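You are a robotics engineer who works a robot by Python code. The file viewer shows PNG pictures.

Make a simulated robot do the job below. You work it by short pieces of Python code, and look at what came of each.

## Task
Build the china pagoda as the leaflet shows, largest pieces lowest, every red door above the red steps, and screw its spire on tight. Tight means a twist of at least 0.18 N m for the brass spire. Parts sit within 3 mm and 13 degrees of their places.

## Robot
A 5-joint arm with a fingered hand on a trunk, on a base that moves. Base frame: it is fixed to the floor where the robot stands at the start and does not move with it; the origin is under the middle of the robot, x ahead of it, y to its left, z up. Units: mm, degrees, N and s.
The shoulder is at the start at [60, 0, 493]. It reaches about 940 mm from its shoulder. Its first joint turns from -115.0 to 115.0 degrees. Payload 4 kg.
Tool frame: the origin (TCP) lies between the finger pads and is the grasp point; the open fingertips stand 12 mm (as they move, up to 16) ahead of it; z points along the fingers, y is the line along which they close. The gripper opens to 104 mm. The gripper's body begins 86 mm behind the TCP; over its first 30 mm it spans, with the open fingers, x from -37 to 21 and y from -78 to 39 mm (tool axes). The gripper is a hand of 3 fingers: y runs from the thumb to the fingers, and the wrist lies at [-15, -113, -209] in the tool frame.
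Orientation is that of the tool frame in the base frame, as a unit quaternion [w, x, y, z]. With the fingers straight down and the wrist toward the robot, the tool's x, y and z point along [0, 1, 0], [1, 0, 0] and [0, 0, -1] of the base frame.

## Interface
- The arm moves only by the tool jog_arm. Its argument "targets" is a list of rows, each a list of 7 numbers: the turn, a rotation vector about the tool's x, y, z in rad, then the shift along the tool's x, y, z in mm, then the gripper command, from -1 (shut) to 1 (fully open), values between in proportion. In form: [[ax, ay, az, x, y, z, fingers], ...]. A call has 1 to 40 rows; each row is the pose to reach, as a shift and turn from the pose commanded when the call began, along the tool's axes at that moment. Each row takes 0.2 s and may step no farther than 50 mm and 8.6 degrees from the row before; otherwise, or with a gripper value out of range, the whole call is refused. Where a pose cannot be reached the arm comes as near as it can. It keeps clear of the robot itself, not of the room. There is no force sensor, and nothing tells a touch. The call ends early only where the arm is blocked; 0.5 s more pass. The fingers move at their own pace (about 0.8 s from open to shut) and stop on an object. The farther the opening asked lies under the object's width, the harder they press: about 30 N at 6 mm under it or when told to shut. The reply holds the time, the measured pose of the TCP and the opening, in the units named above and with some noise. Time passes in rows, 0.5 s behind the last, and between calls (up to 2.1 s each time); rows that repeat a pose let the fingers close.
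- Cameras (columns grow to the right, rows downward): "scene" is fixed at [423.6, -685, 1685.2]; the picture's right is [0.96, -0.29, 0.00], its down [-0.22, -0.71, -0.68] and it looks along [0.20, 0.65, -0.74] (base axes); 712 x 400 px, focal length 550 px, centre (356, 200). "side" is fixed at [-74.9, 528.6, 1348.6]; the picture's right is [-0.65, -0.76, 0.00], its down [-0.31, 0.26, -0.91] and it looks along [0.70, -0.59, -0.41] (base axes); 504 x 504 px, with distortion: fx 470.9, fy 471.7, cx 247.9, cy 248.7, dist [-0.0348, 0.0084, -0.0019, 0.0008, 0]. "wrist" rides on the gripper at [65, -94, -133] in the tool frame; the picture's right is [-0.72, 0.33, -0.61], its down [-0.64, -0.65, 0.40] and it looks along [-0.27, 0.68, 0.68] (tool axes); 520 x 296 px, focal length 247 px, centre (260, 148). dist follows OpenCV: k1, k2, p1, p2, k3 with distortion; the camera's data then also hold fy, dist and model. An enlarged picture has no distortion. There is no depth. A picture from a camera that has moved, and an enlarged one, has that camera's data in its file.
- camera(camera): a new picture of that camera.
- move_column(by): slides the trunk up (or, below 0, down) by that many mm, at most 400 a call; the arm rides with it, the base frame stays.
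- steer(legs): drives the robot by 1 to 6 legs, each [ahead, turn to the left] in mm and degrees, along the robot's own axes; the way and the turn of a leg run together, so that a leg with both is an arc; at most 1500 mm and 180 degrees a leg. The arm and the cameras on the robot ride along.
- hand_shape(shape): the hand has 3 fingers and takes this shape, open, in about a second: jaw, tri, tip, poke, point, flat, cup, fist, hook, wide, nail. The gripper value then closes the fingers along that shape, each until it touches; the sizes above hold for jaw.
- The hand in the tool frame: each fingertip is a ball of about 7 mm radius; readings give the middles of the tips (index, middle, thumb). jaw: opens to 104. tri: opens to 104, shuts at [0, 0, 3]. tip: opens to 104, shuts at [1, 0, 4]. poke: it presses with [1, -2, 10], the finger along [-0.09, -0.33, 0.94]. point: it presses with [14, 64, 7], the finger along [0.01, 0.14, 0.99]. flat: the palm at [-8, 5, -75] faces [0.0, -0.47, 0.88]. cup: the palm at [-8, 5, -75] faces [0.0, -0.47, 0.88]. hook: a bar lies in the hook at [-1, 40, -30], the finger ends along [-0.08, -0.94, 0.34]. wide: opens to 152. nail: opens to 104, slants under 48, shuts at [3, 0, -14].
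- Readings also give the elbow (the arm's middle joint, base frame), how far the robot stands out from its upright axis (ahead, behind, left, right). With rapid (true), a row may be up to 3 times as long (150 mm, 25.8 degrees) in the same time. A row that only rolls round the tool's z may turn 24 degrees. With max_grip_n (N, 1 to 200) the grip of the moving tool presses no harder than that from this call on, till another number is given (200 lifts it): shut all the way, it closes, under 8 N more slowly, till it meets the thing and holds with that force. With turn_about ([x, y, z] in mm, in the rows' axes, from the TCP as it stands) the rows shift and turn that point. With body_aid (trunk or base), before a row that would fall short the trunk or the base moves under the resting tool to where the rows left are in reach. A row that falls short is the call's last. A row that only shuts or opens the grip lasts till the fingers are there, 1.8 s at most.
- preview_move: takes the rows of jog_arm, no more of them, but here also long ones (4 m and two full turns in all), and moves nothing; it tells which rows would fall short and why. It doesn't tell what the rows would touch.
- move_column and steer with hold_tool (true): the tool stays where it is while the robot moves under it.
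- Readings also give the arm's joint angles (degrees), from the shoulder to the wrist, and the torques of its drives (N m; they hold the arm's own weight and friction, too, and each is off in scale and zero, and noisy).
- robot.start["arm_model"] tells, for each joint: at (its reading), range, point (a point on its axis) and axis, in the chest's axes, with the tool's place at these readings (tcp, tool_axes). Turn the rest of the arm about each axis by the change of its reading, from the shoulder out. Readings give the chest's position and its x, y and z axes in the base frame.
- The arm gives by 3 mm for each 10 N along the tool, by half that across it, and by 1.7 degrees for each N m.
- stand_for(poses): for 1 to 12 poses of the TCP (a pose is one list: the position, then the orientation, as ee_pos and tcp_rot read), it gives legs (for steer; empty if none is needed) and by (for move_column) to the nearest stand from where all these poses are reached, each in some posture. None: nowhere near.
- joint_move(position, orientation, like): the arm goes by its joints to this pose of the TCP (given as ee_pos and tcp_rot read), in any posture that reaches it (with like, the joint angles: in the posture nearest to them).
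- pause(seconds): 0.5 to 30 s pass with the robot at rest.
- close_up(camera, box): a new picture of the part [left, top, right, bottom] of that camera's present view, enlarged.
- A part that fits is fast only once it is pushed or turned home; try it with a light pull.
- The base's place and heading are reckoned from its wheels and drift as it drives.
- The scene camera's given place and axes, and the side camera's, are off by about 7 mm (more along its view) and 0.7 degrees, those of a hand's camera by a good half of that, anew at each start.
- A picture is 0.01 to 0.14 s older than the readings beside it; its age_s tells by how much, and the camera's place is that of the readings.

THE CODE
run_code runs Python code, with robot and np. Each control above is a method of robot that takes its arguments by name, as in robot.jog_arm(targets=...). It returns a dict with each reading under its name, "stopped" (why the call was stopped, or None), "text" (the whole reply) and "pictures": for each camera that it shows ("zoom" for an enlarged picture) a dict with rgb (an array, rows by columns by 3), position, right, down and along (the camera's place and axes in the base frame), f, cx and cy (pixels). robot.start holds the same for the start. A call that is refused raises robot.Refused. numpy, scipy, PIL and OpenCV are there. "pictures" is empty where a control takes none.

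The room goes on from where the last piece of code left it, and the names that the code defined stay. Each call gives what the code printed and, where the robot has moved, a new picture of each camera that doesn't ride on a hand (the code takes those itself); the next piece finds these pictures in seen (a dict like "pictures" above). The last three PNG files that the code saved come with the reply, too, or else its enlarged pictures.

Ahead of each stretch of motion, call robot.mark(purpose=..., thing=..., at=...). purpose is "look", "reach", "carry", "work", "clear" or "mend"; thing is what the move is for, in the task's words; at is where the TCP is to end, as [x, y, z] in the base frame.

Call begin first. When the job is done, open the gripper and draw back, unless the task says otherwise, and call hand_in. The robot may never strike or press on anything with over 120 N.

Request:
begin()

```text
The code runs in /workdir/runs/start0.
t: 0.0
ee_pos: [186.4, -254.2, 1021.2]
tcp_rot: [0.238, 0.952, 0.18, 0.071]
width: 103.5
shape: jaw
fingertips: [[6.1, 57.1, 3.1], [-11.3, 59.6, 4.0], [-0.1, -59.7, 2.3]]
joint angles: [66.7, -17.8, 0.0, 48.9, 0.0, 83.3, 3.0]
joint torques: [-0.24, -0.1, 0.32, -5.9, 0.02, -1.13, 0.09]
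elbow: [32.3, 62.8, 830.8]
trunk travel left (down, up): [-6.0, 984.0]
robot x, y, heading: [0.9, 1.1, 0.1]
stands out: [286.0, 286.0, 326.0, 326.0]
chest position: [0.7, 0.3, 492.7]
chest axes: [[1.0, 0.0, 0.0], [0.0, 1.0, -0.0001], [0.0, 0.0001, 1.0]]
at 0 s; pictures: scene, side
```

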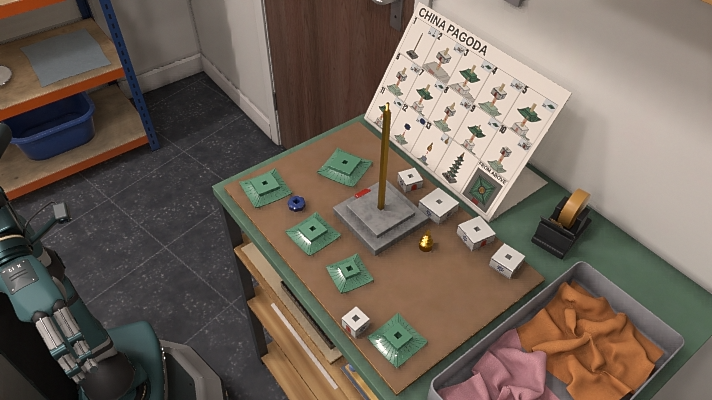

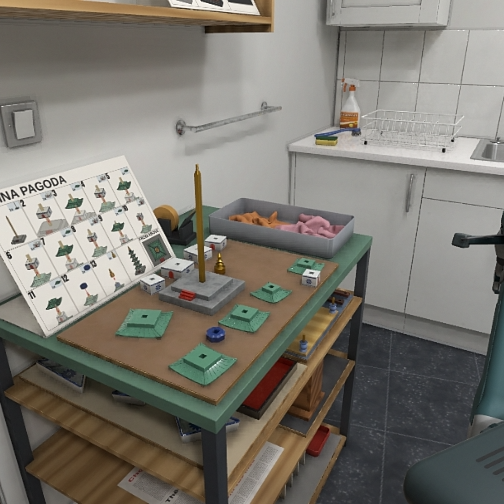

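```python
print(robot.start.keys())
print(robot.start['arm_model'])
for k,v in robot.start['pictures'].items():
    print(k,{a:b for a,b in v.items() if a!='rgb'})
from PIL import Image
def save(p,name):
    Image.fromarray(np.asarray(p['rgb']).astype(np.uint8)).save(name)
r=robot.close_up(camera='scene',box=[360,0,580,225])
print(r['text'])
print({a:b for a,b in r['pictures']['zoom'].items() if a!='rgb'}, r['pictures']['zoom']['rgb'].shape)
save(r['pictures']['zoom'],'a.png')
r=robot.close_up(camera='side',box=[0,150,190,340])
save(r['pictures']['zoom'],'b.png')
```

```text
dict_keys(['stopped', 'text', 't', 'ee_pos', 'tcp_rot', 'width', 'shape', 'fingertips', 'joint angles', 'joint torques', 'elbow', 'trunk travel left (down, up)', 'robot x, y, heading', 'stands out', 'chest position', 'chest axes', 'pictures', 'arm_model'])
{'at': [66.68, -17.76, 0.0, 48.93, 0.0, 83.27, 3.05], 'range': [[-112.0, 112.0], [-18.0, 155.0], [0.0, 0.0], [2.0, 147.0], [0.0, 0.0], [-115.0, 115.0], [-172.0, 172.0]], 'point': [[60.0, 0.0, -99.9], [60.0, 0.0, 0.1], [47.7, 28.5, 97.0], [33.1, 62.3, 334.7], [43.7, 37.7, 451.1], [93.1, -76.9, 657.4], [118.4, -135.4, 628.5]], 'axis': [[0.0, 0.0001, -1.0], [0.9183, 0.3959, 0.0], [0.0, 0.0, 0.0], [0.9183, 0.3959, 0.0], [0.0, 0.0, 0.0], [0.9183, 0.3959, 0.0], [0.3604, -0.836, -0.4138]], 'slides': [False, False, False, False, False, False, False], 'tcp': [187.9, -253.8, 528.7], 'tool_axes': [[0.9257, 0.3752, 0.0484], [0.3086, -0.8229, 0.477], [0.2188, -0.4266, -0.8776]]}
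scene {'position': array([ 423.6, -685. , 1685.2]), 'right': array([ 0.9559, -0.2938,  0.    ]), 'down': array([-0.2167, -0.7051, -0.6752]), 'along': array([ 0.1984,  0.6454, -0.7376]), 'f': 549.5, 'cx': 356.0, 'cy': 200.0, 'age_s': 0.093}
wrist {'position': array([ 189.9,  -93.8, 1096.4]), 'right': array([-0.7   , -0.276 ,  0.6587]), 'down': array([-0.7055,  0.1242, -0.6977]), 'along': array([ 0.1107, -0.9532, -0.2816]), 'f': 247.2, 'cx': 260.0, 'cy': 148.0, 'age_s': 0.028}
side {'position': array([ -74.9,  528.6, 1348.6]), 'right': array([-0.6474, -0.7621,  0.    ]), 'down': array([-0.3093,  0.2627, -0.914 ]), 'along': array([ 0.6966, -0.5917, -0.4058]), 'f': 470.9, 'cx': 247.9, 'cy': 248.7, 'fy': 471.7, 'dist': array([-0.0348,  0.0084, -0.0019,  0.0008,  0.    ]), 'model': 'radial', 'age_s': 0.078}
1.78 times; it has an f, cx and cy of its own
{'position': array([ 423.6, -685. , 1685.2]), 'right': array([ 0.9559, -0.2938,  0.    ]), 'down': array([-0.2167, -0.7051, -0.6752]), 'along': array([ 0.1984,  0.6454, -0.7376]), 'f': 976.9, 'cx': 153.3, 'cy': 355.6, 'age_s': 0.093} (400, 712, 3)
at 0 s; pictures: a.png, b.png
```

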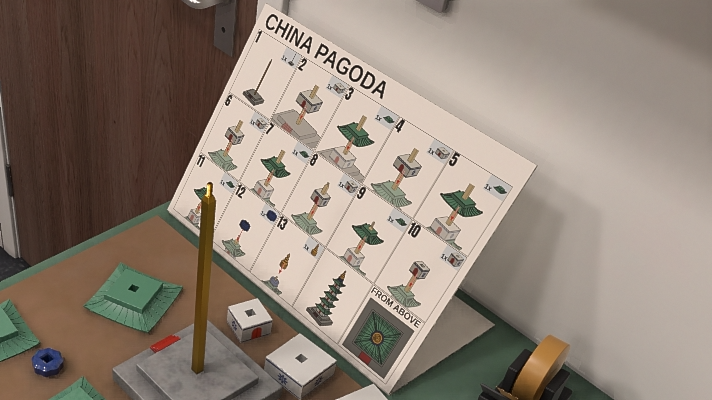

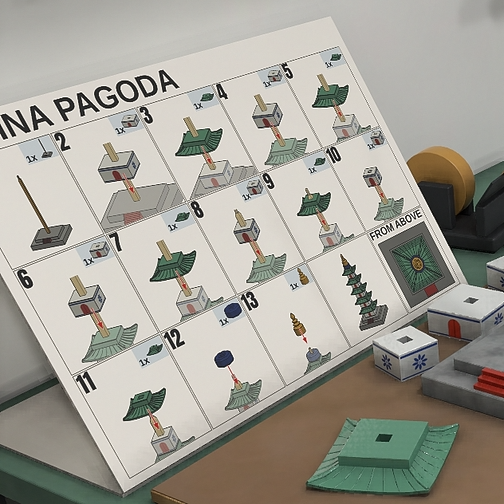

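```python
def zoom(cam,box,name=None):
    r=robot.close_up(camera=cam,box=box)
    p=r['pictures']['zoom']
    if name: save(p,name)
    return p
z1=zoom('side',[0,185,90,275],'a.png')
z2=zoom('side',[90,205,180,295],'b.png')
z3=zoom('side',[30,245,130,345],'c.png')
```

```text
at 0 s; pictures: a.png, b.png, c.png
```

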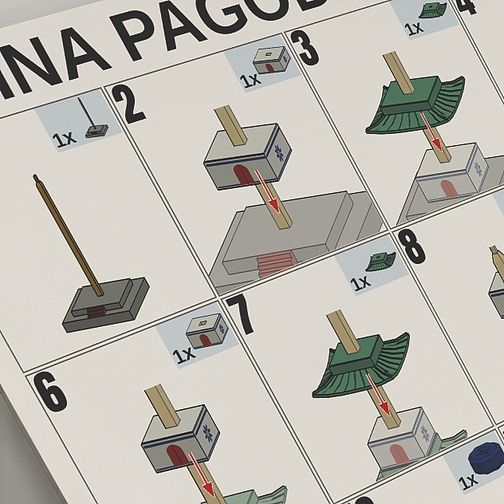

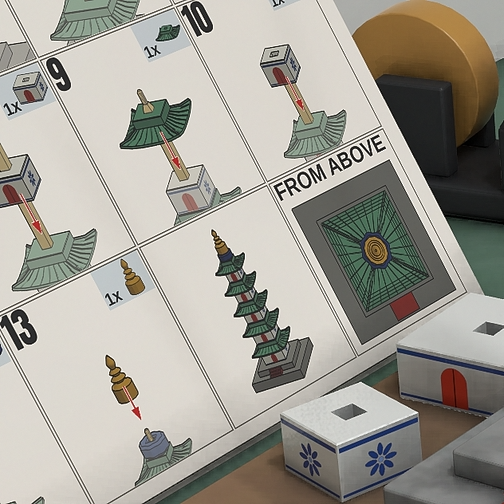

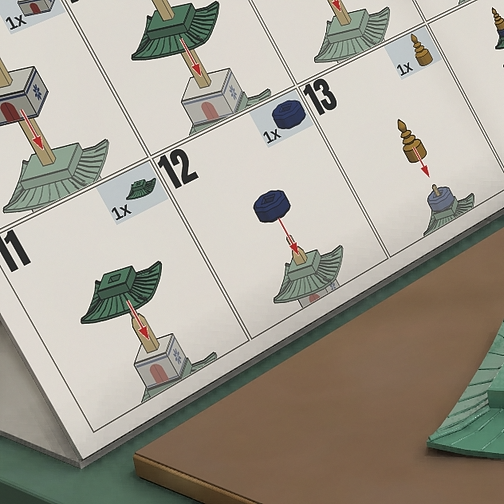

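```python
s1=zoom('scene',[230,140,390,230],'a.png')
s2=zoom('scene',[380,160,540,290],'b.png')
s3=zoom('scene',[270,205,450,375],'c.png')
```

```text
at 0 s; pictures: a.png, b.png, c.png
```

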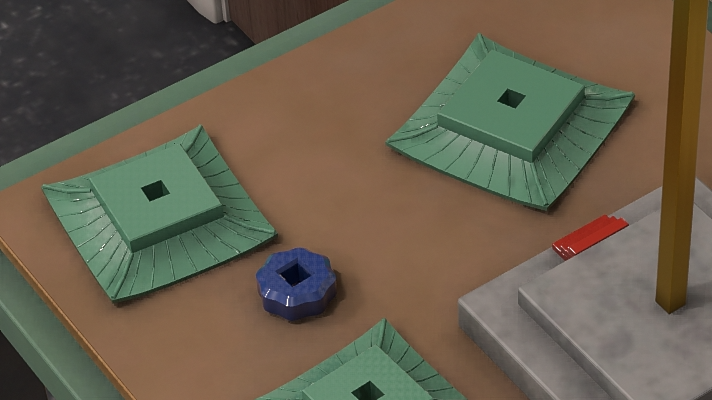

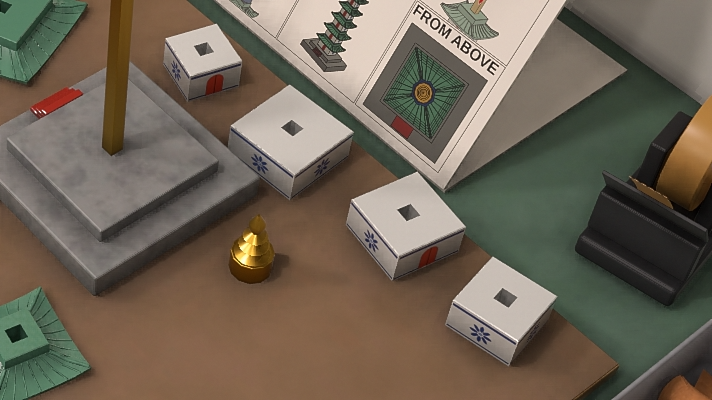

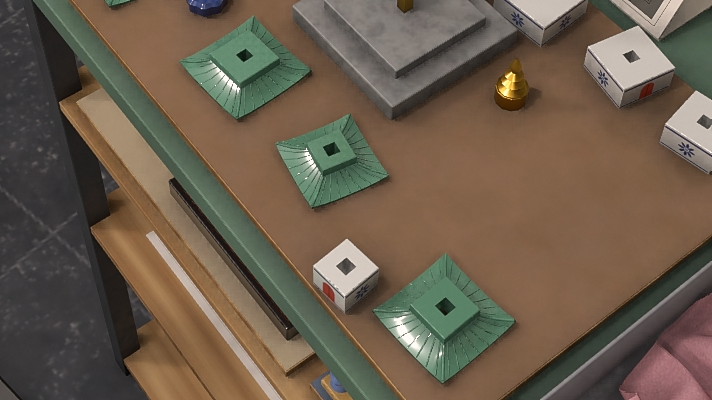

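```python
import cv2
def mosaic(cam,box,S=6):
    W,H=(712,400) if cam=='scene' else (504,504)
    base=robot.start['pictures'][cam]
    f=base['f']*S
    x0,y0,x1,y1=box
    out=np.zeros((int((y1-y0)*S),int((x1-x0)*S),3),np.float32); wt=np.zeros(out.shape[:2],np.float32)
    cx=(base['cx']-x0)*S; cy=(base['cy']-y0)*S
    w,h=W/S,H/S
    xs=np.linspace(x0-2,x1-w+2,max(1,int(np.ceil((x1-x0+4-w)/(w*0.85)))+1)); ys=np.linspace(y0-2,y1-h+2,max(1,int(np.ceil((y1-y0+4-h)/(h*0.85)))+1))
    for y in ys:
        for x in xs:
            xx=min(max(x,0),W-w); yy=min(max(y,0),H-h)
            p=robot.close_up(camera=cam,box=[float(xx),float(yy),float(xx+w),float(yy+h)])['pictures']['zoom']
            Rz=np.array([p['right'],p['down'],p['along']]); Rb=np.array([base['right'],base['down'],base['along']])
            Kz=np.array([[p['f'],0,p['cx']-0.5],[0,p.get('fy',p['f']),p['cy']-0.5],[0,0,1]]); K=np.array([[f,0,cx-0.5],[0,f,cy-0.5],[0,0,1]])
            Hm=K@Rb@np.linalg.inv(Rz)@np.linalg.inv(Kz)
            im=cv2.warpPerspective(p['rgb'].astype(np.float32),Hm,out.shape[1::-1])
            m=np.zeros((H,W),np.float32); m[2:-2,2:-2]=1; m=cv2.distanceTransform(m.astype(np.uint8),cv2.DIST_L2,3)
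            m=cv2.warpPerspective(m,Hm,out.shape[1::-1])
            out+=im*m[...,None]; wt+=m
    out/=np.maximum(wt,1e-6)[...,None]
    return dict(rgb=out.clip(0,255).astype(np.uint8),position=base['position'],right=base['right'],down=base['down'],along=base['along'],f=f,cx=cx,cy=cy)
print({a:b for a,b in z1.items() if a!='rgb'})
print({a:b for a,b in s1.items() if a!='rgb'})
MS=mosaic('scene',[210,90,550,390])
MD=mosaic('side',[100,150,350,400])
save(MS,'ms.png'); save(MD,'md.png')
print(MS['rgb'].shape,MD['rgb'].shape)
```

```text
{'position': array([ -74.9,  528.6, 1348.6]), 'right': array([-0.6474, -0.7621,  0.    ]), 'down': array([-0.3093,  0.2627, -0.914 ]), 'along': array([ 0.6966, -0.5917, -0.4058]), 'f': 2582.0, 'cx': 1373.9, 'cy': 354.0, 'age_s': 0.078}
{'position': array([ 423.6, -685. , 1685.2]), 'right': array([ 0.9559, -0.2938,  0.    ]), 'down': array([-0.2167, -0.7051, -0.6752]), 'along': array([ 0.1984,  0.6454, -0.7376]), 'f': 2442.2, 'cx': 560.4, 'cy': 266.7, 'age_s': 0.093}
(1800, 2040, 3) (1500, 1500, 3)
at 0 s; pictures: md.png
```

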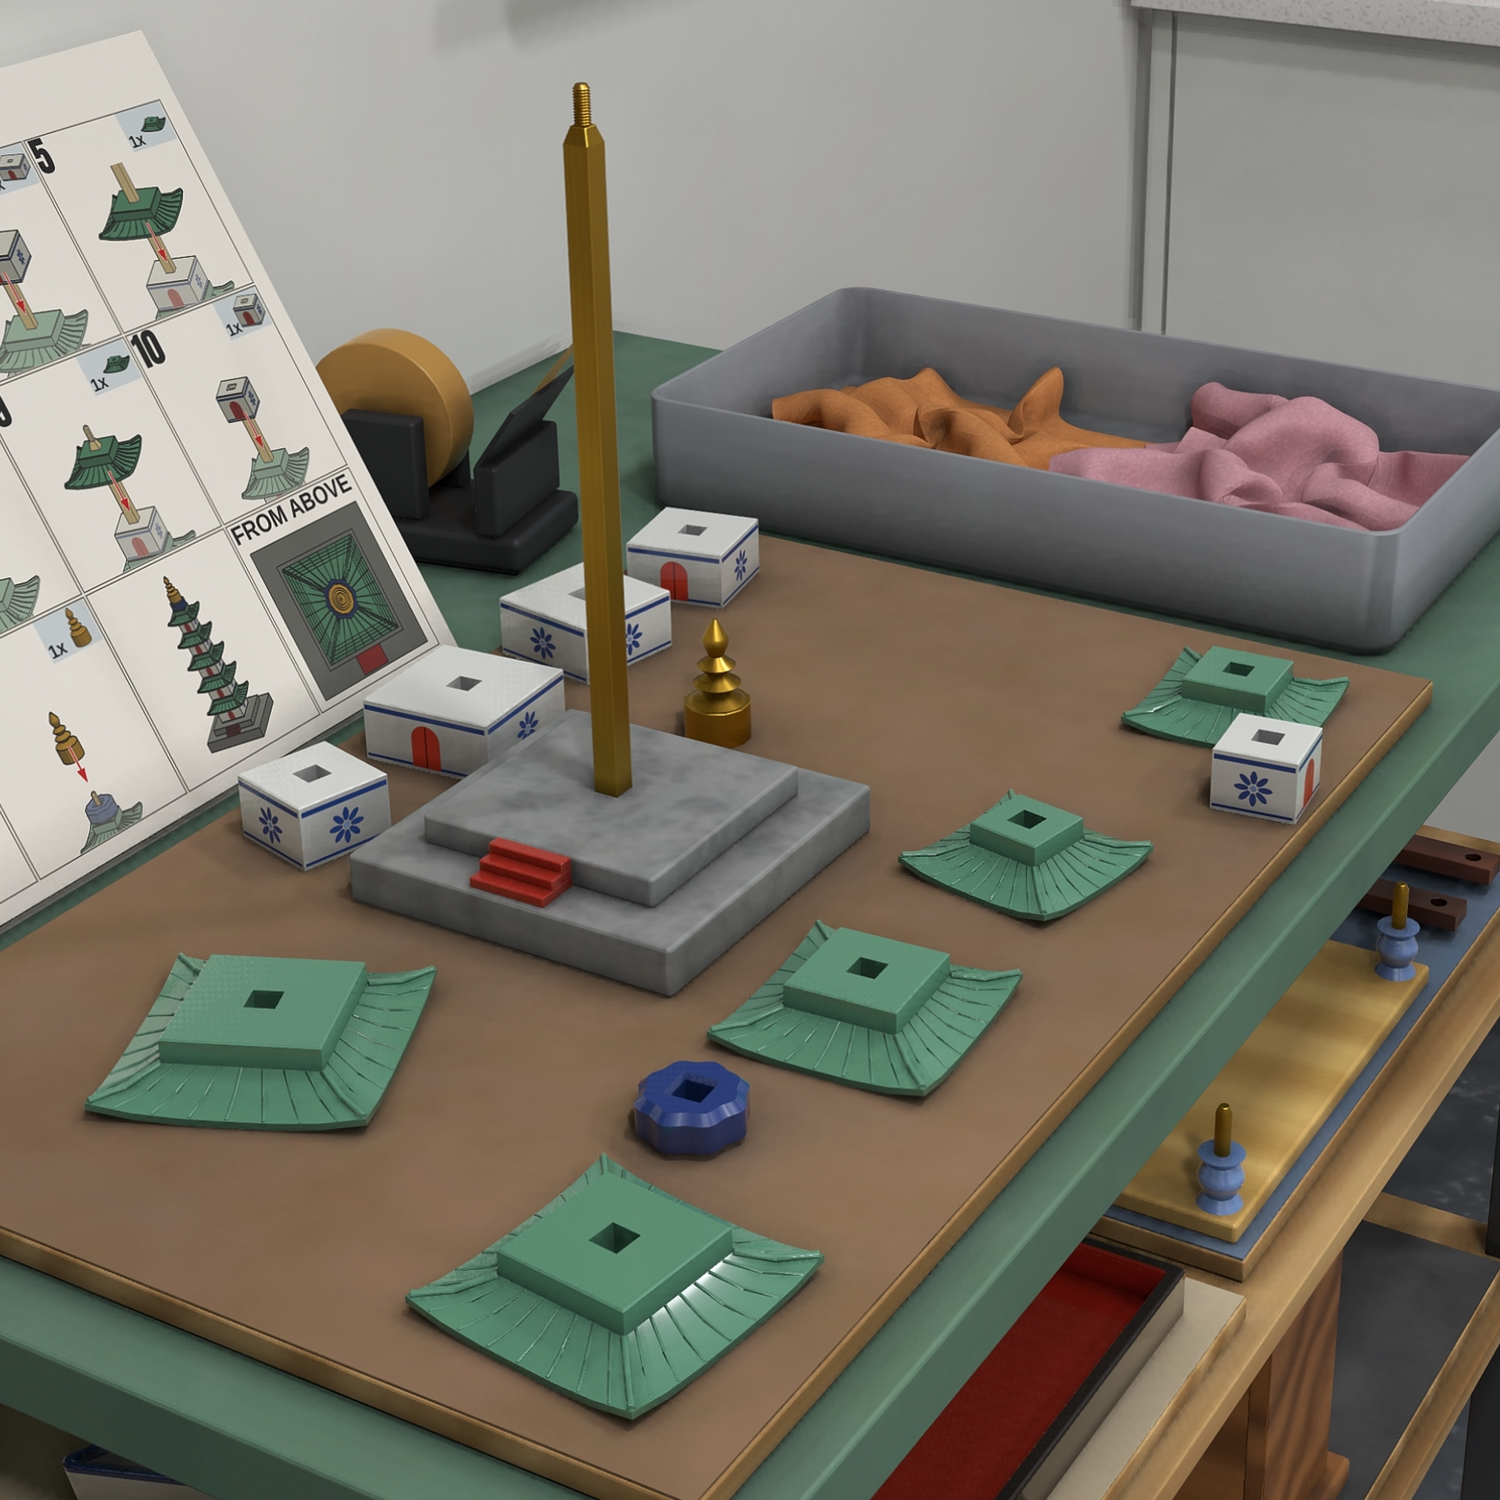

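View /workdir/runs/start0/ms.png

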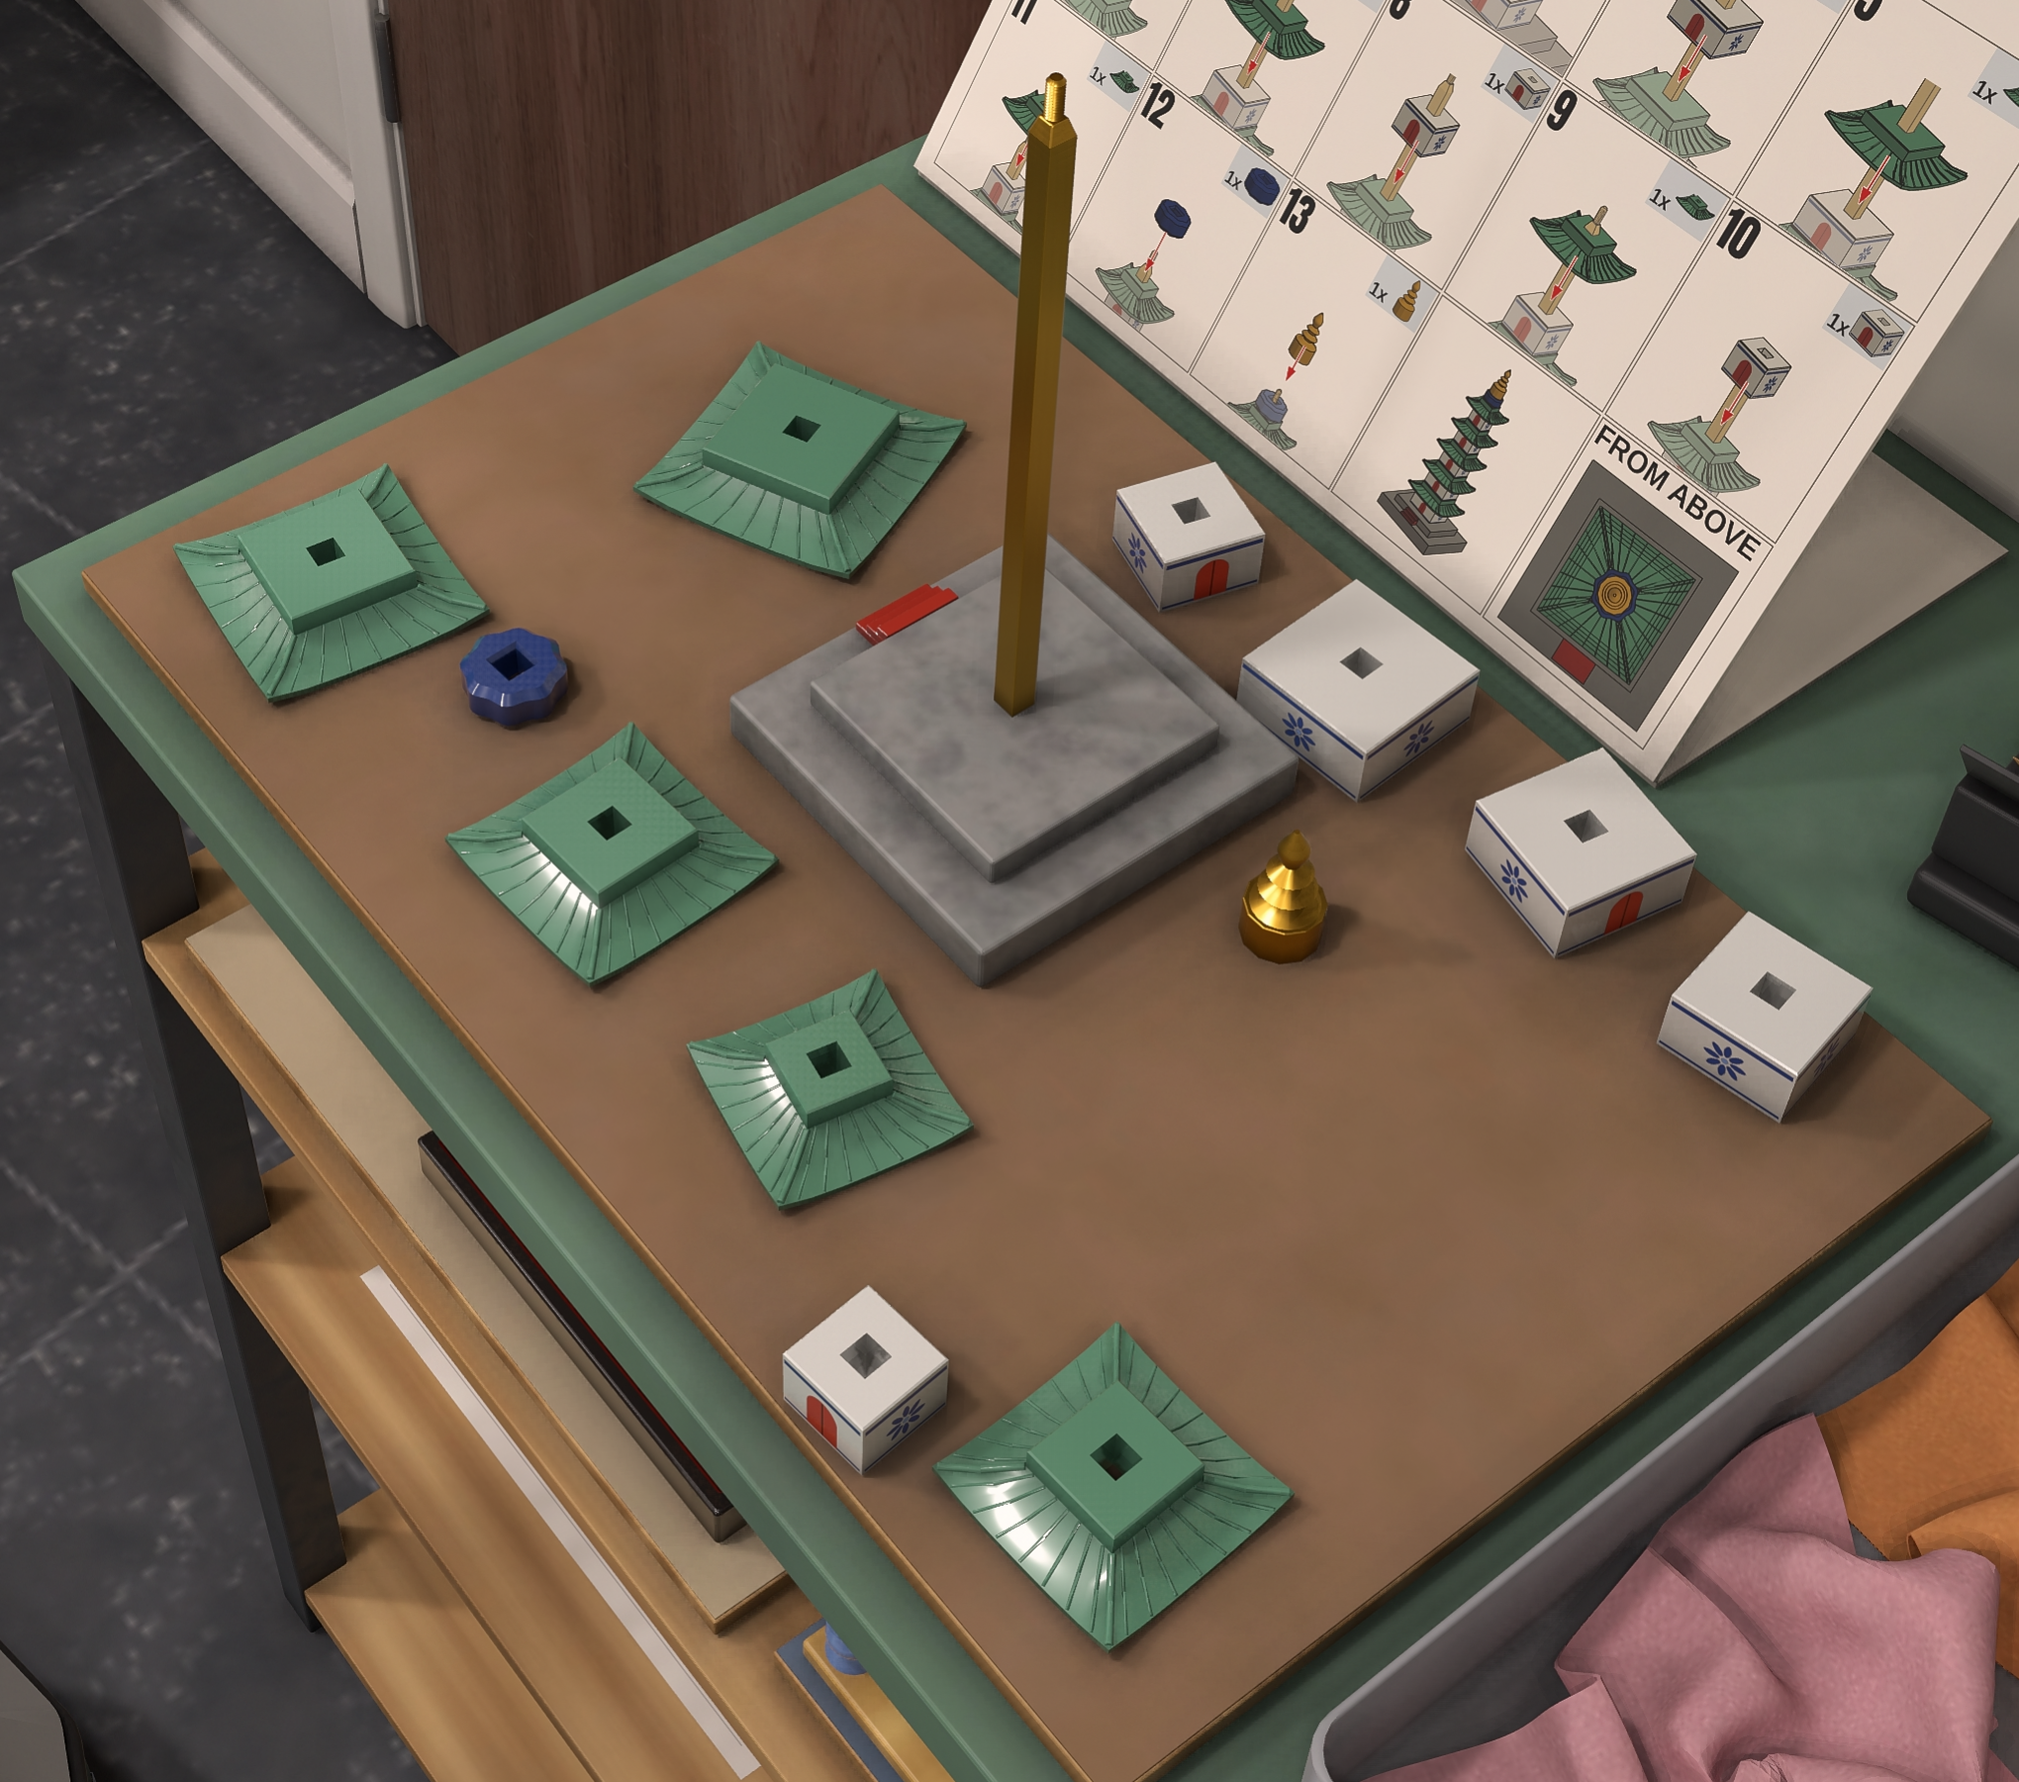

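```python
from scipy.spatial.transform import Rotation as Rot
from scipy.optimize import least_squares
np.set_printoptions(precision=2,suppress=True,linewidth=150)
def camR(p):
    R=np.array([p['right'],p['down'],p['along']],float); u,s,v=np.linalg.svd(R); return u@v
def ray(p,uv):
    d=camR(p).T@np.array([(uv[0]-p['cx'])/p['f'],(uv[1]-p['cy'])/p['f'],1]); return np.array(p['position'],float),d/np.linalg.norm(d)
def proj(p,X):
    X=np.asarray(X,float); q=(X-np.array(p['position']))@camR(p).T
    return np.stack([p['f']*q[...,0]/q[...,2]+p['cx'],p['f']*q[...,1]/q[...,2]+p['cy']],-1)
def tri(obs):
    A=np.zeros((3,3));b=np.zeros(3)
    rs=[ray(p,uv) for p,uv in obs]
    for o,d in rs:
        M=np.eye(3)-np.outer(d,d);A+=M;b+=M@o
    X=np.linalg.solve(A,b)
    return X,[float(np.linalg.norm(np.cross(X-o,d))) for o,d in rs]
def onz(p,uv,z):
    o,d=ray(p,uv); return o+d*(z-o[2])/d[2]
pairs=dict(b1=((738,706),(667,951)),b2=((992,962),(869,787)),u1=((820,690),(652,882)),u2=((1003,873),(797,768)),u3=((1231,735),(573,712)),tip=((1066,76),(582,86)),
R1=((810,432),(264,999)),R2=((328,557),(614,1238)),R3=((615,831),(866,967)),R4=((1127,1471),(1237,669)),R5=((837,1070),(1026,819)),
S1=((1375,669),(463,683)),S3=((1791,1000),(693,530)),S4=((1203,515),(312,773)),S5=((874,1369),(1270,737)),blue=((514,668),(694,1087)),spire=((1310,840),(715,619)),mat1=((83,578),(655,1560)),mat2=((1135,1830),(1432,683)))
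for k,(a,b) in pairs.items():
    print(k,*tri([(MS,a),(MD,b)]))
```

```text
b1 [601.85  47.51 845.07] [4.289217399747478, 4.289217399747401]
b2 [649.98 -82.06 844.59] [3.8001277353994216, 3.8001277353993235]
u1 [627.27  35.56 856.85] [3.602783376898166, 3.602783376898562]
u2 [661.84 -57.02 856.19] [4.055547396494456, 4.055547396494541]
u3 [755.23 -20.82 854.8 ] [5.358137592895368, 5.3581375928954476]
tip [ 692.61    7.1  1120.26] [2.579651101106698, 2.5796511011067347]
R1 [662.16 168.34 846.65] [3.4557766936206167, 3.4557766936208565]
R2 [480.67 155.45 848.1 ] [3.881780127782335, 3.8817801277826285]
R3 [548.01   4.28 846.97] [4.21616357574311, 4.216163575743282]
R4 [ 630.   -264.21  845.12] [4.364172206310221, 4.364172206310018]
R5 [ 590.71 -108.62  845.99] [4.137412361925785, 4.13741236192606]
S1 [813.36  -5.84 851.54] [3.9826602571759704, 3.982660257176099]
S3 [ 883.92 -173.78  850.37] [3.989134458696102, 3.98913445869622]
S4 [783.1   80.49 852.22] [3.715199749096148, 3.7151997490962363]
S5 [ 569.41 -216.91  853.07] [3.765784222086622, 3.7657842220865207]
blue [532.56  88.13 843.63] [3.990142100291619, 3.9901421002918345]
spire [753.34 -88.21 876.54] [3.941143716981542, 3.9411437169817938]
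mat1 [395.8  202.95 816.86] [4.783689198118656, 4.783689198118419]
mat2 [ 600.38 -354.35  822.13] [3.5234354471219063, 3.52343544712212]
at 0 s; pictures: none, as the robot has not moved
```

```python
C={ # top-face corners: scene, side
'S1':([(1370,587),(1495,678),(1377,756),(1256,665)],[(441,645),(564,668),(487,728),(363,701)]),
'S2':([(1618,757),(1714,862),(1585,918),(1492,808)],[(500,598),(671,594)]),
'S3':([(1767,922),(1892,997),(1815,1084),(1690,1000)],[(666,508),(759,518),(722,558),(627,546)]),
'S4':([(1229,467),(1278,536),(1176,570),(1128,497)],[(326,742),(388,772),(300,808),(238,776)]),
'S5':([(877,1299),(958,1377),(872,1444),(791,1369)],[(1240,714),(1323,722),(1298,764),(1212,753)]),
'R1':([(785,365),(909,415),(838,507),(710,455)],[(212,954),(366,962),(323,1051),(160,1042)]),
'R2':([(364,491),(422,577),(297,626),(240,537)],[(616,1168),(731,1228),(623,1315),(497,1251)]),
'R3':([(626,765),(705,841),(606,901),(528,823)],[(840,928),(950,950),(897,1013),(783,986)]),
'R4':([(1129,1395),(1218,1477),(1125,1555),(1037,1469)],[(1211,646),(1293,655),(1269,696),(1183,685)]),
'R5':([(859,1018),(902,1091),(815,1126),(773,1051)],[(1017,794),(1083,812),(1037,848),(971,827)]),
'B':([(738,706),(992,962),(1311,767)],[(667,951),(869,787),(351,857)]),
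'U':([(820,690),(1003,873),(1231,735)],[(652,882),(797,768),(573,712),(425,820)])}
def sq(x,y,z,yaw,w):
    a=np.radians(yaw+45+90*np.arange(4)); r=w/np.sqrt(2)
    return np.stack([x+r*np.cos(a),y+r*np.sin(a),np.full(4,z)],1)
def adj(p,d):
    q=dict(p); R=camR(p)@Rot.from_rotvec(np.radians(d[3:6])).as_matrix().T
    q['position']=np.array(p['position'])+d[:3]; q['right'],q['down'],q['along']=R; return q
names=list(C); init=[]
for k in names:
    z={'S':851,'R':846,'B':845,'U':856}[k[0]]
    P=np.array([onz(MS,uv,z) for uv in C[k][0]])
    c=P.mean(0) if len(P)==4 else (P[0]+P[2])/2
    e=P[1]-P[0]; init+= [c[0],c[1],z,np.degrees(np.arctan2(e[1],e[0]))%90,np.linalg.norm(e)]
def res(x):
    cs=[adj(MS,x[:6]),adj(MD,x[6:12])]; r=[]
    for i,k in enumerate(names):
        P=sq(*x[12+5*i:17+5*i])
        for j in (0,1):
            uv=proj(cs[j],P)
            for o in C[k][j]:
                d=uv-o; r+=list(d[np.argmin((d**2).sum(1))]/1.2)
    g=lambda k:x[12+5*names.index(k):17+5*names.index(k)]
    B,U=g('B'),g('U'); r+=list((B[:2]-U[:2])/.2)
    T=np.array([U[0],U[1],x[-1]])
    r+=list((proj(cs[0],T)-(1066,78))/2)+list((proj(cs[1],T)-(582,86))/2)
    for kk in 'SR':
        zs=np.array([g(kk+str(i))[2] for i in range(1,6)]); r+=list((zs-zs.mean())/(0.3))
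    r+=list(x[:3]/5)+list(x[3:6]/.45)+list(x[6:9]/5)+list(x[9:12]/.45)
    return np.array(r)
sol=least_squares(res,np.r_[np.zeros(12),init,1120.])
x=sol.x; print(x[:6],x[6:12],x[-1],np.sqrt(np.mean(sol.fun**2)))
for i,k in enumerate(names): print(k,x[12+5*i:17+5*i])
CS,CD=adj(MS,x[:6]),adj(MD,x[6:12])
for k,(a,b) in pairs.items():
    print(k,*tri([(CS,a),(CD,b)]))
```

```text
[ 0.39  0.87  2.27 -0.03 -0.61  0.01] [-0.39 -0.87 -2.27 -0.08 -0.39 -0.14] 1124.9045700530485 1.3787244276026105
S1 [818.76  -9.07 856.89  24.37  57.39]
S2 [861.65 -98.12 856.72  10.4   51.46]
S3 [ 889.04 -176.52  856.89   30.48   45.39]
S4 [788.94  77.02 857.06   5.65  39.78]
S5 [ 575.29 -219.57  856.41   26.07   33.74]
R1 [668.63 164.92 849.67  43.99  54.09]
R2 [487.58 152.22 849.77  12.5   48.32]
R3 [554.22   1.2  849.68  23.73  41.63]
R4 [ 635.12 -267.33  849.47   25.14   35.93]
R5 [ 596.41 -111.62  849.62   10.46   30.11]
B [696.56   3.81 848.84  20.25 137.77]
U [696.61   3.92 860.67  20.83  98.71]
b1 [608.05  44.66 848.81] [0.6336307805644841, 0.6336307805641772]
b2 [655.79 -84.91 849.16] [0.08805213988677474, 0.08805213988707938]
u1 [633.31  32.65 860.9 ] [0.038923158352582914, 0.038923158352667776]
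u2 [667.6  -59.92 860.83] [0.24593722321499262, 0.24593722321511247]
u3 [760.97 -23.87 860.31] [1.5997022551288929, 1.599702255129199]
tip [ 696.28    3.55 1125.39] [0.21910896931397827, 0.21910896931417564]
R1 [668.6  165.43 850.68] [0.01549352726328929, 0.015493527263465142]
R2 [487.16 152.84 850.28] [0.4149158028202649, 0.4149158028202035]
R3 [554.12   1.54 850.26] [0.4773799580803628, 0.4773799580801679]
R4 [ 635.39 -266.75  849.86] [0.14517992696080137, 0.14517992696067195]
R5 [ 596.51 -111.35  850.  ] [0.1959966839975987, 0.19599668399754258]
S1 [819.03  -8.96 857.61] [0.22357508670075116, 0.2235750867008991]
S3 [ 888.94 -176.78  857.59] [0.07004774715680359, 0.07004774715712735]
S4 [789.07  77.38 857.76] [0.1091640041729199, 0.10916400417283145]
S5 [ 574.91 -219.44  857.08] [0.361058657147906, 0.3610586571479137]
blue [538.91  85.4  846.53] [0.3956045638435435, 0.3956045638437257]
spire [758.68 -91.23 882.23] [0.13177993266416732, 0.13177993266415536]
mat1 [402.59 200.62 817.98] [1.2923070725533643, 1.292307072553517]
mat2 [ 605.81 -356.64  826.65] [0.917384440446888, 0.9173844404468393]
at 0 s; pictures: none, as the robot has not moved
```

```python
G={k:x[12+5*i:17+5*i].copy() for i,k in enumerate(names)}
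def zat(p,uv,xy):
    o,d=ray(p,uv); t=np.dot(np.array(xy)-o[:2],d[:2])/np.dot(d[:2],d[:2]); return o[2]+t*d[2]
def near(p,P,uv):
    return P[np.argmin(((proj(p,P)-uv)**2).sum(1))]
for k,cam,t,b in [('S1',CS,(1377,756),(1372,808)),('S2',CS,(1585,918),(1572,967)),('S3',CS,(1815,1084),(1800,1133)),('S4',CS,(1176,570),(1173,617)),('S5',CS,(872,1444),(872,1491)),('S4',CD,(300,808),(304,869)),('S5',CD,(1298,764),(1295,823)),('B',CD,(667,951),(668,997)),('B',CS,(992,962),(992,997)),('R1',CD,(323,1051),(323,1069)),('R2',CD,(623,1315),(623,1334)),('R3',CD,(897,1013),(897,1032)),('R5',CD,(1037,848),(1037,865))]:
    P=near(cam,sq(*G[k]),t); print(k,zat(cam,t,P[:2]),zat(cam,b,P[:2]))
def crop(p,X,half=110,sc=3):
    uv=proj(p,X); x0,y0=int(uv[0]-half),int(uv[1]-half)
    im=Image.fromarray(p['rgb']).crop((x0,y0,x0+2*half,y0+2*half)).resize((2*half*sc,2*half*sc),Image.BICUBIC)
    q=dict(p); q['rgb']=np.array(im); q['f']=p['f']*sc; q['cx']=(p['cx']-x0)*sc; q['cy']=(p['cy']-y0)*sc
    return q
def row(ps,name):
    Image.fromarray(np.concatenate([p['rgb'] for p in ps],1)).save(name)
a=[crop(CS,[696.5,3.8,1110],70,5),crop(CD,[696.5,3.8,1110],70,5)]; row(a,'a.png')
b=[crop(CS,[758.7,-91.2,850],90,4),crop(CD,[758.7,-91.2,852],90,4)]; row(b,'b.png')
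c=[crop(CS,[539,85,838],70,5),crop(CD,[539,85,838],70,5)]; row(c,'c.png')
```

```text
S1 858.5176144668417 832.046620171352
S2 857.3130257879906 831.5863049879783
S3 857.420547269042 831.7488276123553
S4 856.4343226203107 832.4770515739327
S5 857.5778674760618 830.757202939812
S4 857.8046368756216 832.2892643599326
S5 856.2638381843074 830.9116672008444
B 849.2278089213321 830.9990251380966
B 848.9758647635441 830.5033029381956
R1 849.2565361945256 842.5384390868012
R2 849.1251487768133 842.6537482210929
R3 849.7092110985441 842.4239885560762
R5 849.4787590506699 842.4363550204415
at 0 s; pictures: a.png, b.png, c.png
```

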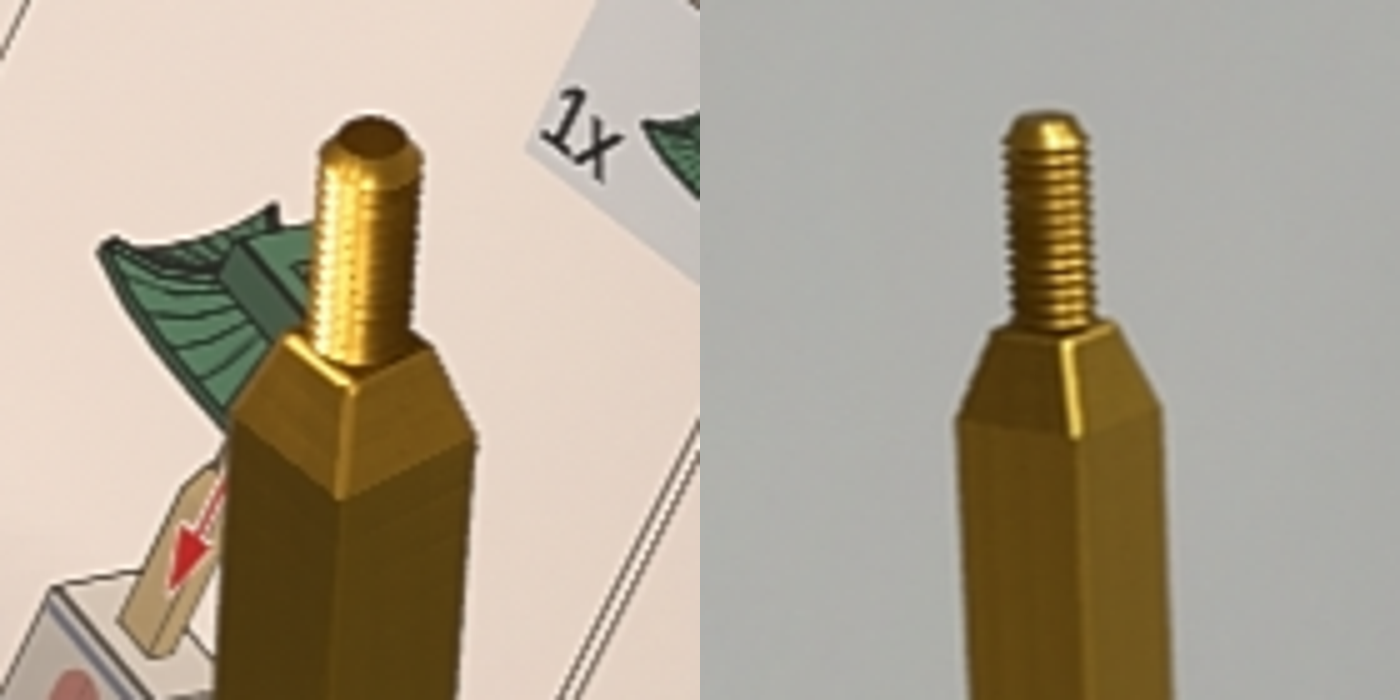

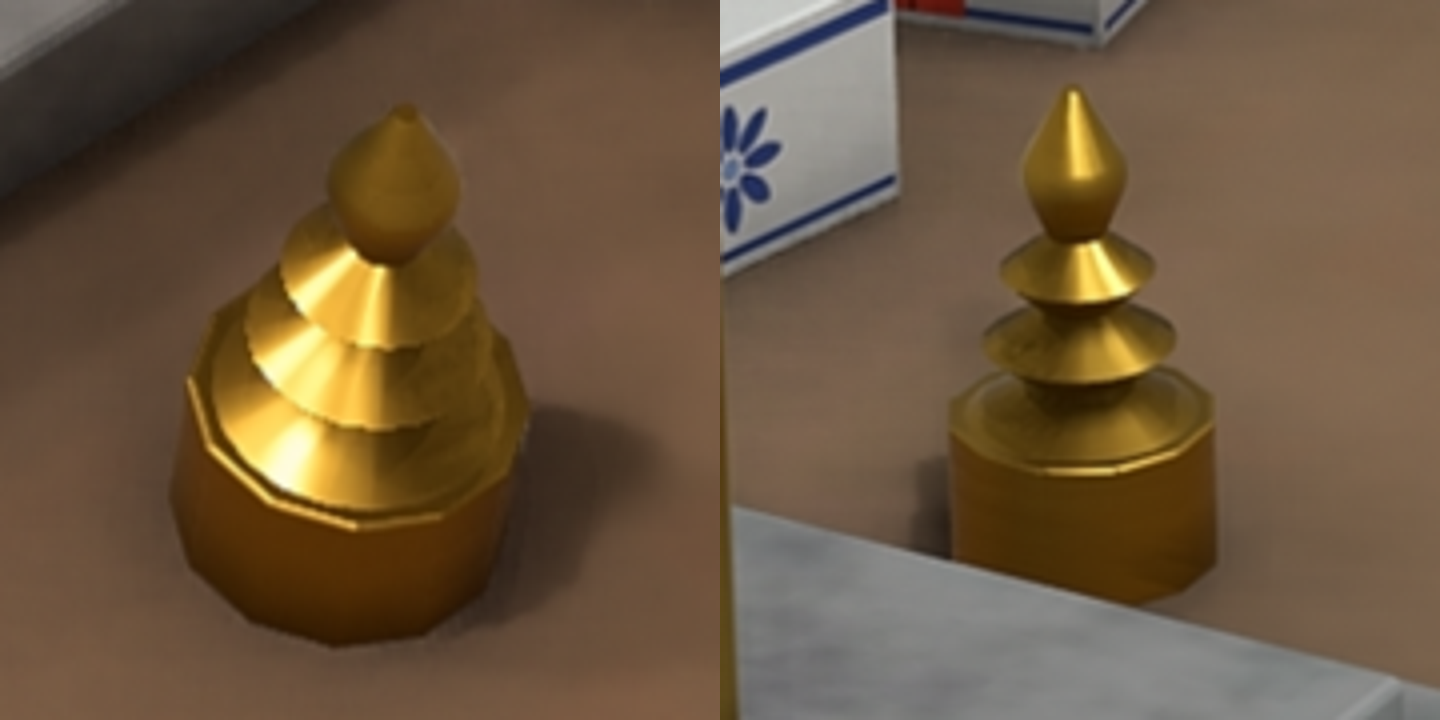

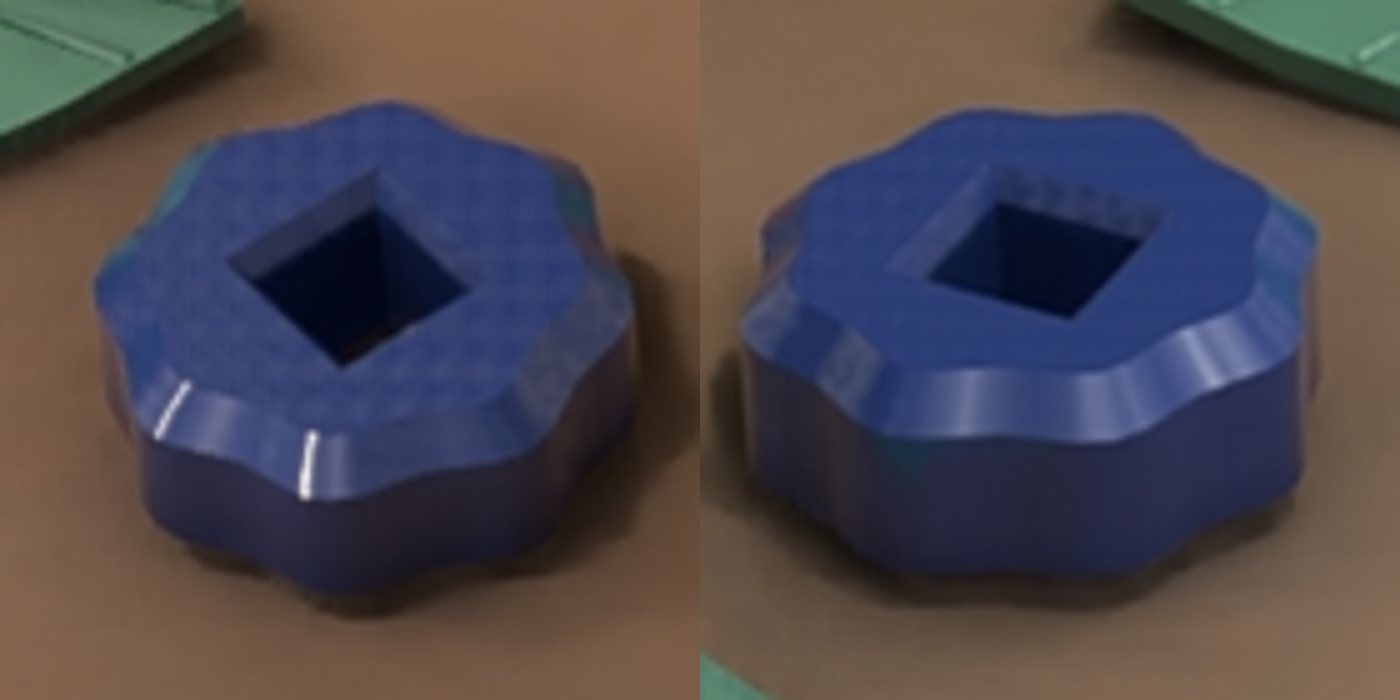

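```python
def T2(ps,u,v):
    W=ps[0]['rgb'].shape[1]
    X,e=tri([(ps[0],u),(ps[1],(v[0]-W,v[1]))]); return X
print('stud top',T2(a,(375,136),(1044,118)))
print('taper top corner',T2(a,(352,388),(1114,323)), T2(a,(287,338),(1066,339)))
print('taper bottom corner',T2(a,(342,500),(1163,407)), T2(a,(230,418),(1076,438)))
for p,w in ((a[0],424-317),(a[1],1091-1002)):
    print('stud d',w/p['f']*np.dot(np.array([696.5,3.8,1120])-p['position'],p['along']))
print('rod corners',[onz(a[0],uv,1102.5) for uv in [(230,418),(342,500),(478,438)]])
print('spire tip',T2(b,(405,110),(1072,87)))
print('spire ring', [onz(b[0],uv,847) for uv in [(186,380),(208,452),(274,505),(360,528),(442,519),(505,481),(529,415)]])
print('spire ring', [onz(b[1],(uv[0]-720,uv[1]),847) for uv in [(950,430),(985,456),(1044,471),(1116,472),(1177,455),(1214,428)]])
print('spire bottom', [onz(b[0],uv,831) for uv in [(170,500),(190,568),(252,622),(334,647),(424,636),(488,590)]])
bl=[T2(c,u,v) for u,v in [((226,262),(1070,320)),((342,368),(1171,208)),((490,280),(987,162)),((378,167),(885,270))]]
print('blue hole top',np.array(bl))
hs=[crop(CS,G['S5'][:3],50,7),crop(CD,G['S5'][:3],50,7)]; row(hs,'a.png')
hr=[crop(CS,G['R2'][:3],50,7),crop(CD,G['R2'][:3],50,7)]; row(hr,'b.png')
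hq=[crop(CS,G['R5'][:3],175,2),crop(CD,G['R5'][:3],175,2)]; row(hq,'c.png')
```

```text
stud top [ 696.92    3.19 1125.66]
taper top corner [ 695.1    -0.51 1111.44] [ 693.1     4.72 1111.55]
taper bottom corner [ 693.83   -3.16 1105.64] [ 690.49    6.03 1105.53]
stud d 5.955061714151555
stud d 5.924425038888529
rod corners [array([ 691.47,    9.01, 1102.5 ]), array([ 695.13,    0.27, 1102.5 ]), array([ 704.35,    3.36, 1102.5 ])]
spire tip [758.73 -91.21 882.37]
spire ring [array([745.54, -86.53, 847.  ]), array([744.53, -93.94, 847.  ]), array([ 747.63, -100.5 ,  847.  ]), array([ 753.4 , -104.66,  847.  ]), array([ 760.07, -105.7 ,  847.  ]), array([ 766.42, -103.56,  847.  ]), array([770.88, -97.85, 847.  ])]
spire ring [array([762.83, -77.53, 847.  ]), array([755.7, -76.6, 847. ]), array([749.06, -79.01, 847.  ]), array([744.14, -84.35, 847.  ]), array([743.21, -91.37, 847.  ]), array([745.69, -98.03, 847.  ])]
spire bottom [array([745.79, -86.47, 831.  ]), array([744.79, -93.48, 831.  ]), array([ 747.6 , -100.08,  831.  ]), array([ 753.05, -104.36,  831.  ]), array([ 760.5 , -105.42,  831.  ]), array([ 767.29, -102.55,  831.  ])]
blue hole top [[531.49  88.8  845.91]
 [536.96  76.63 846.19]
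 [548.78  82.13 845.98]
 [543.49  94.38 846.04]]
at 0 s; pictures: a.png, b.png, c.png
```

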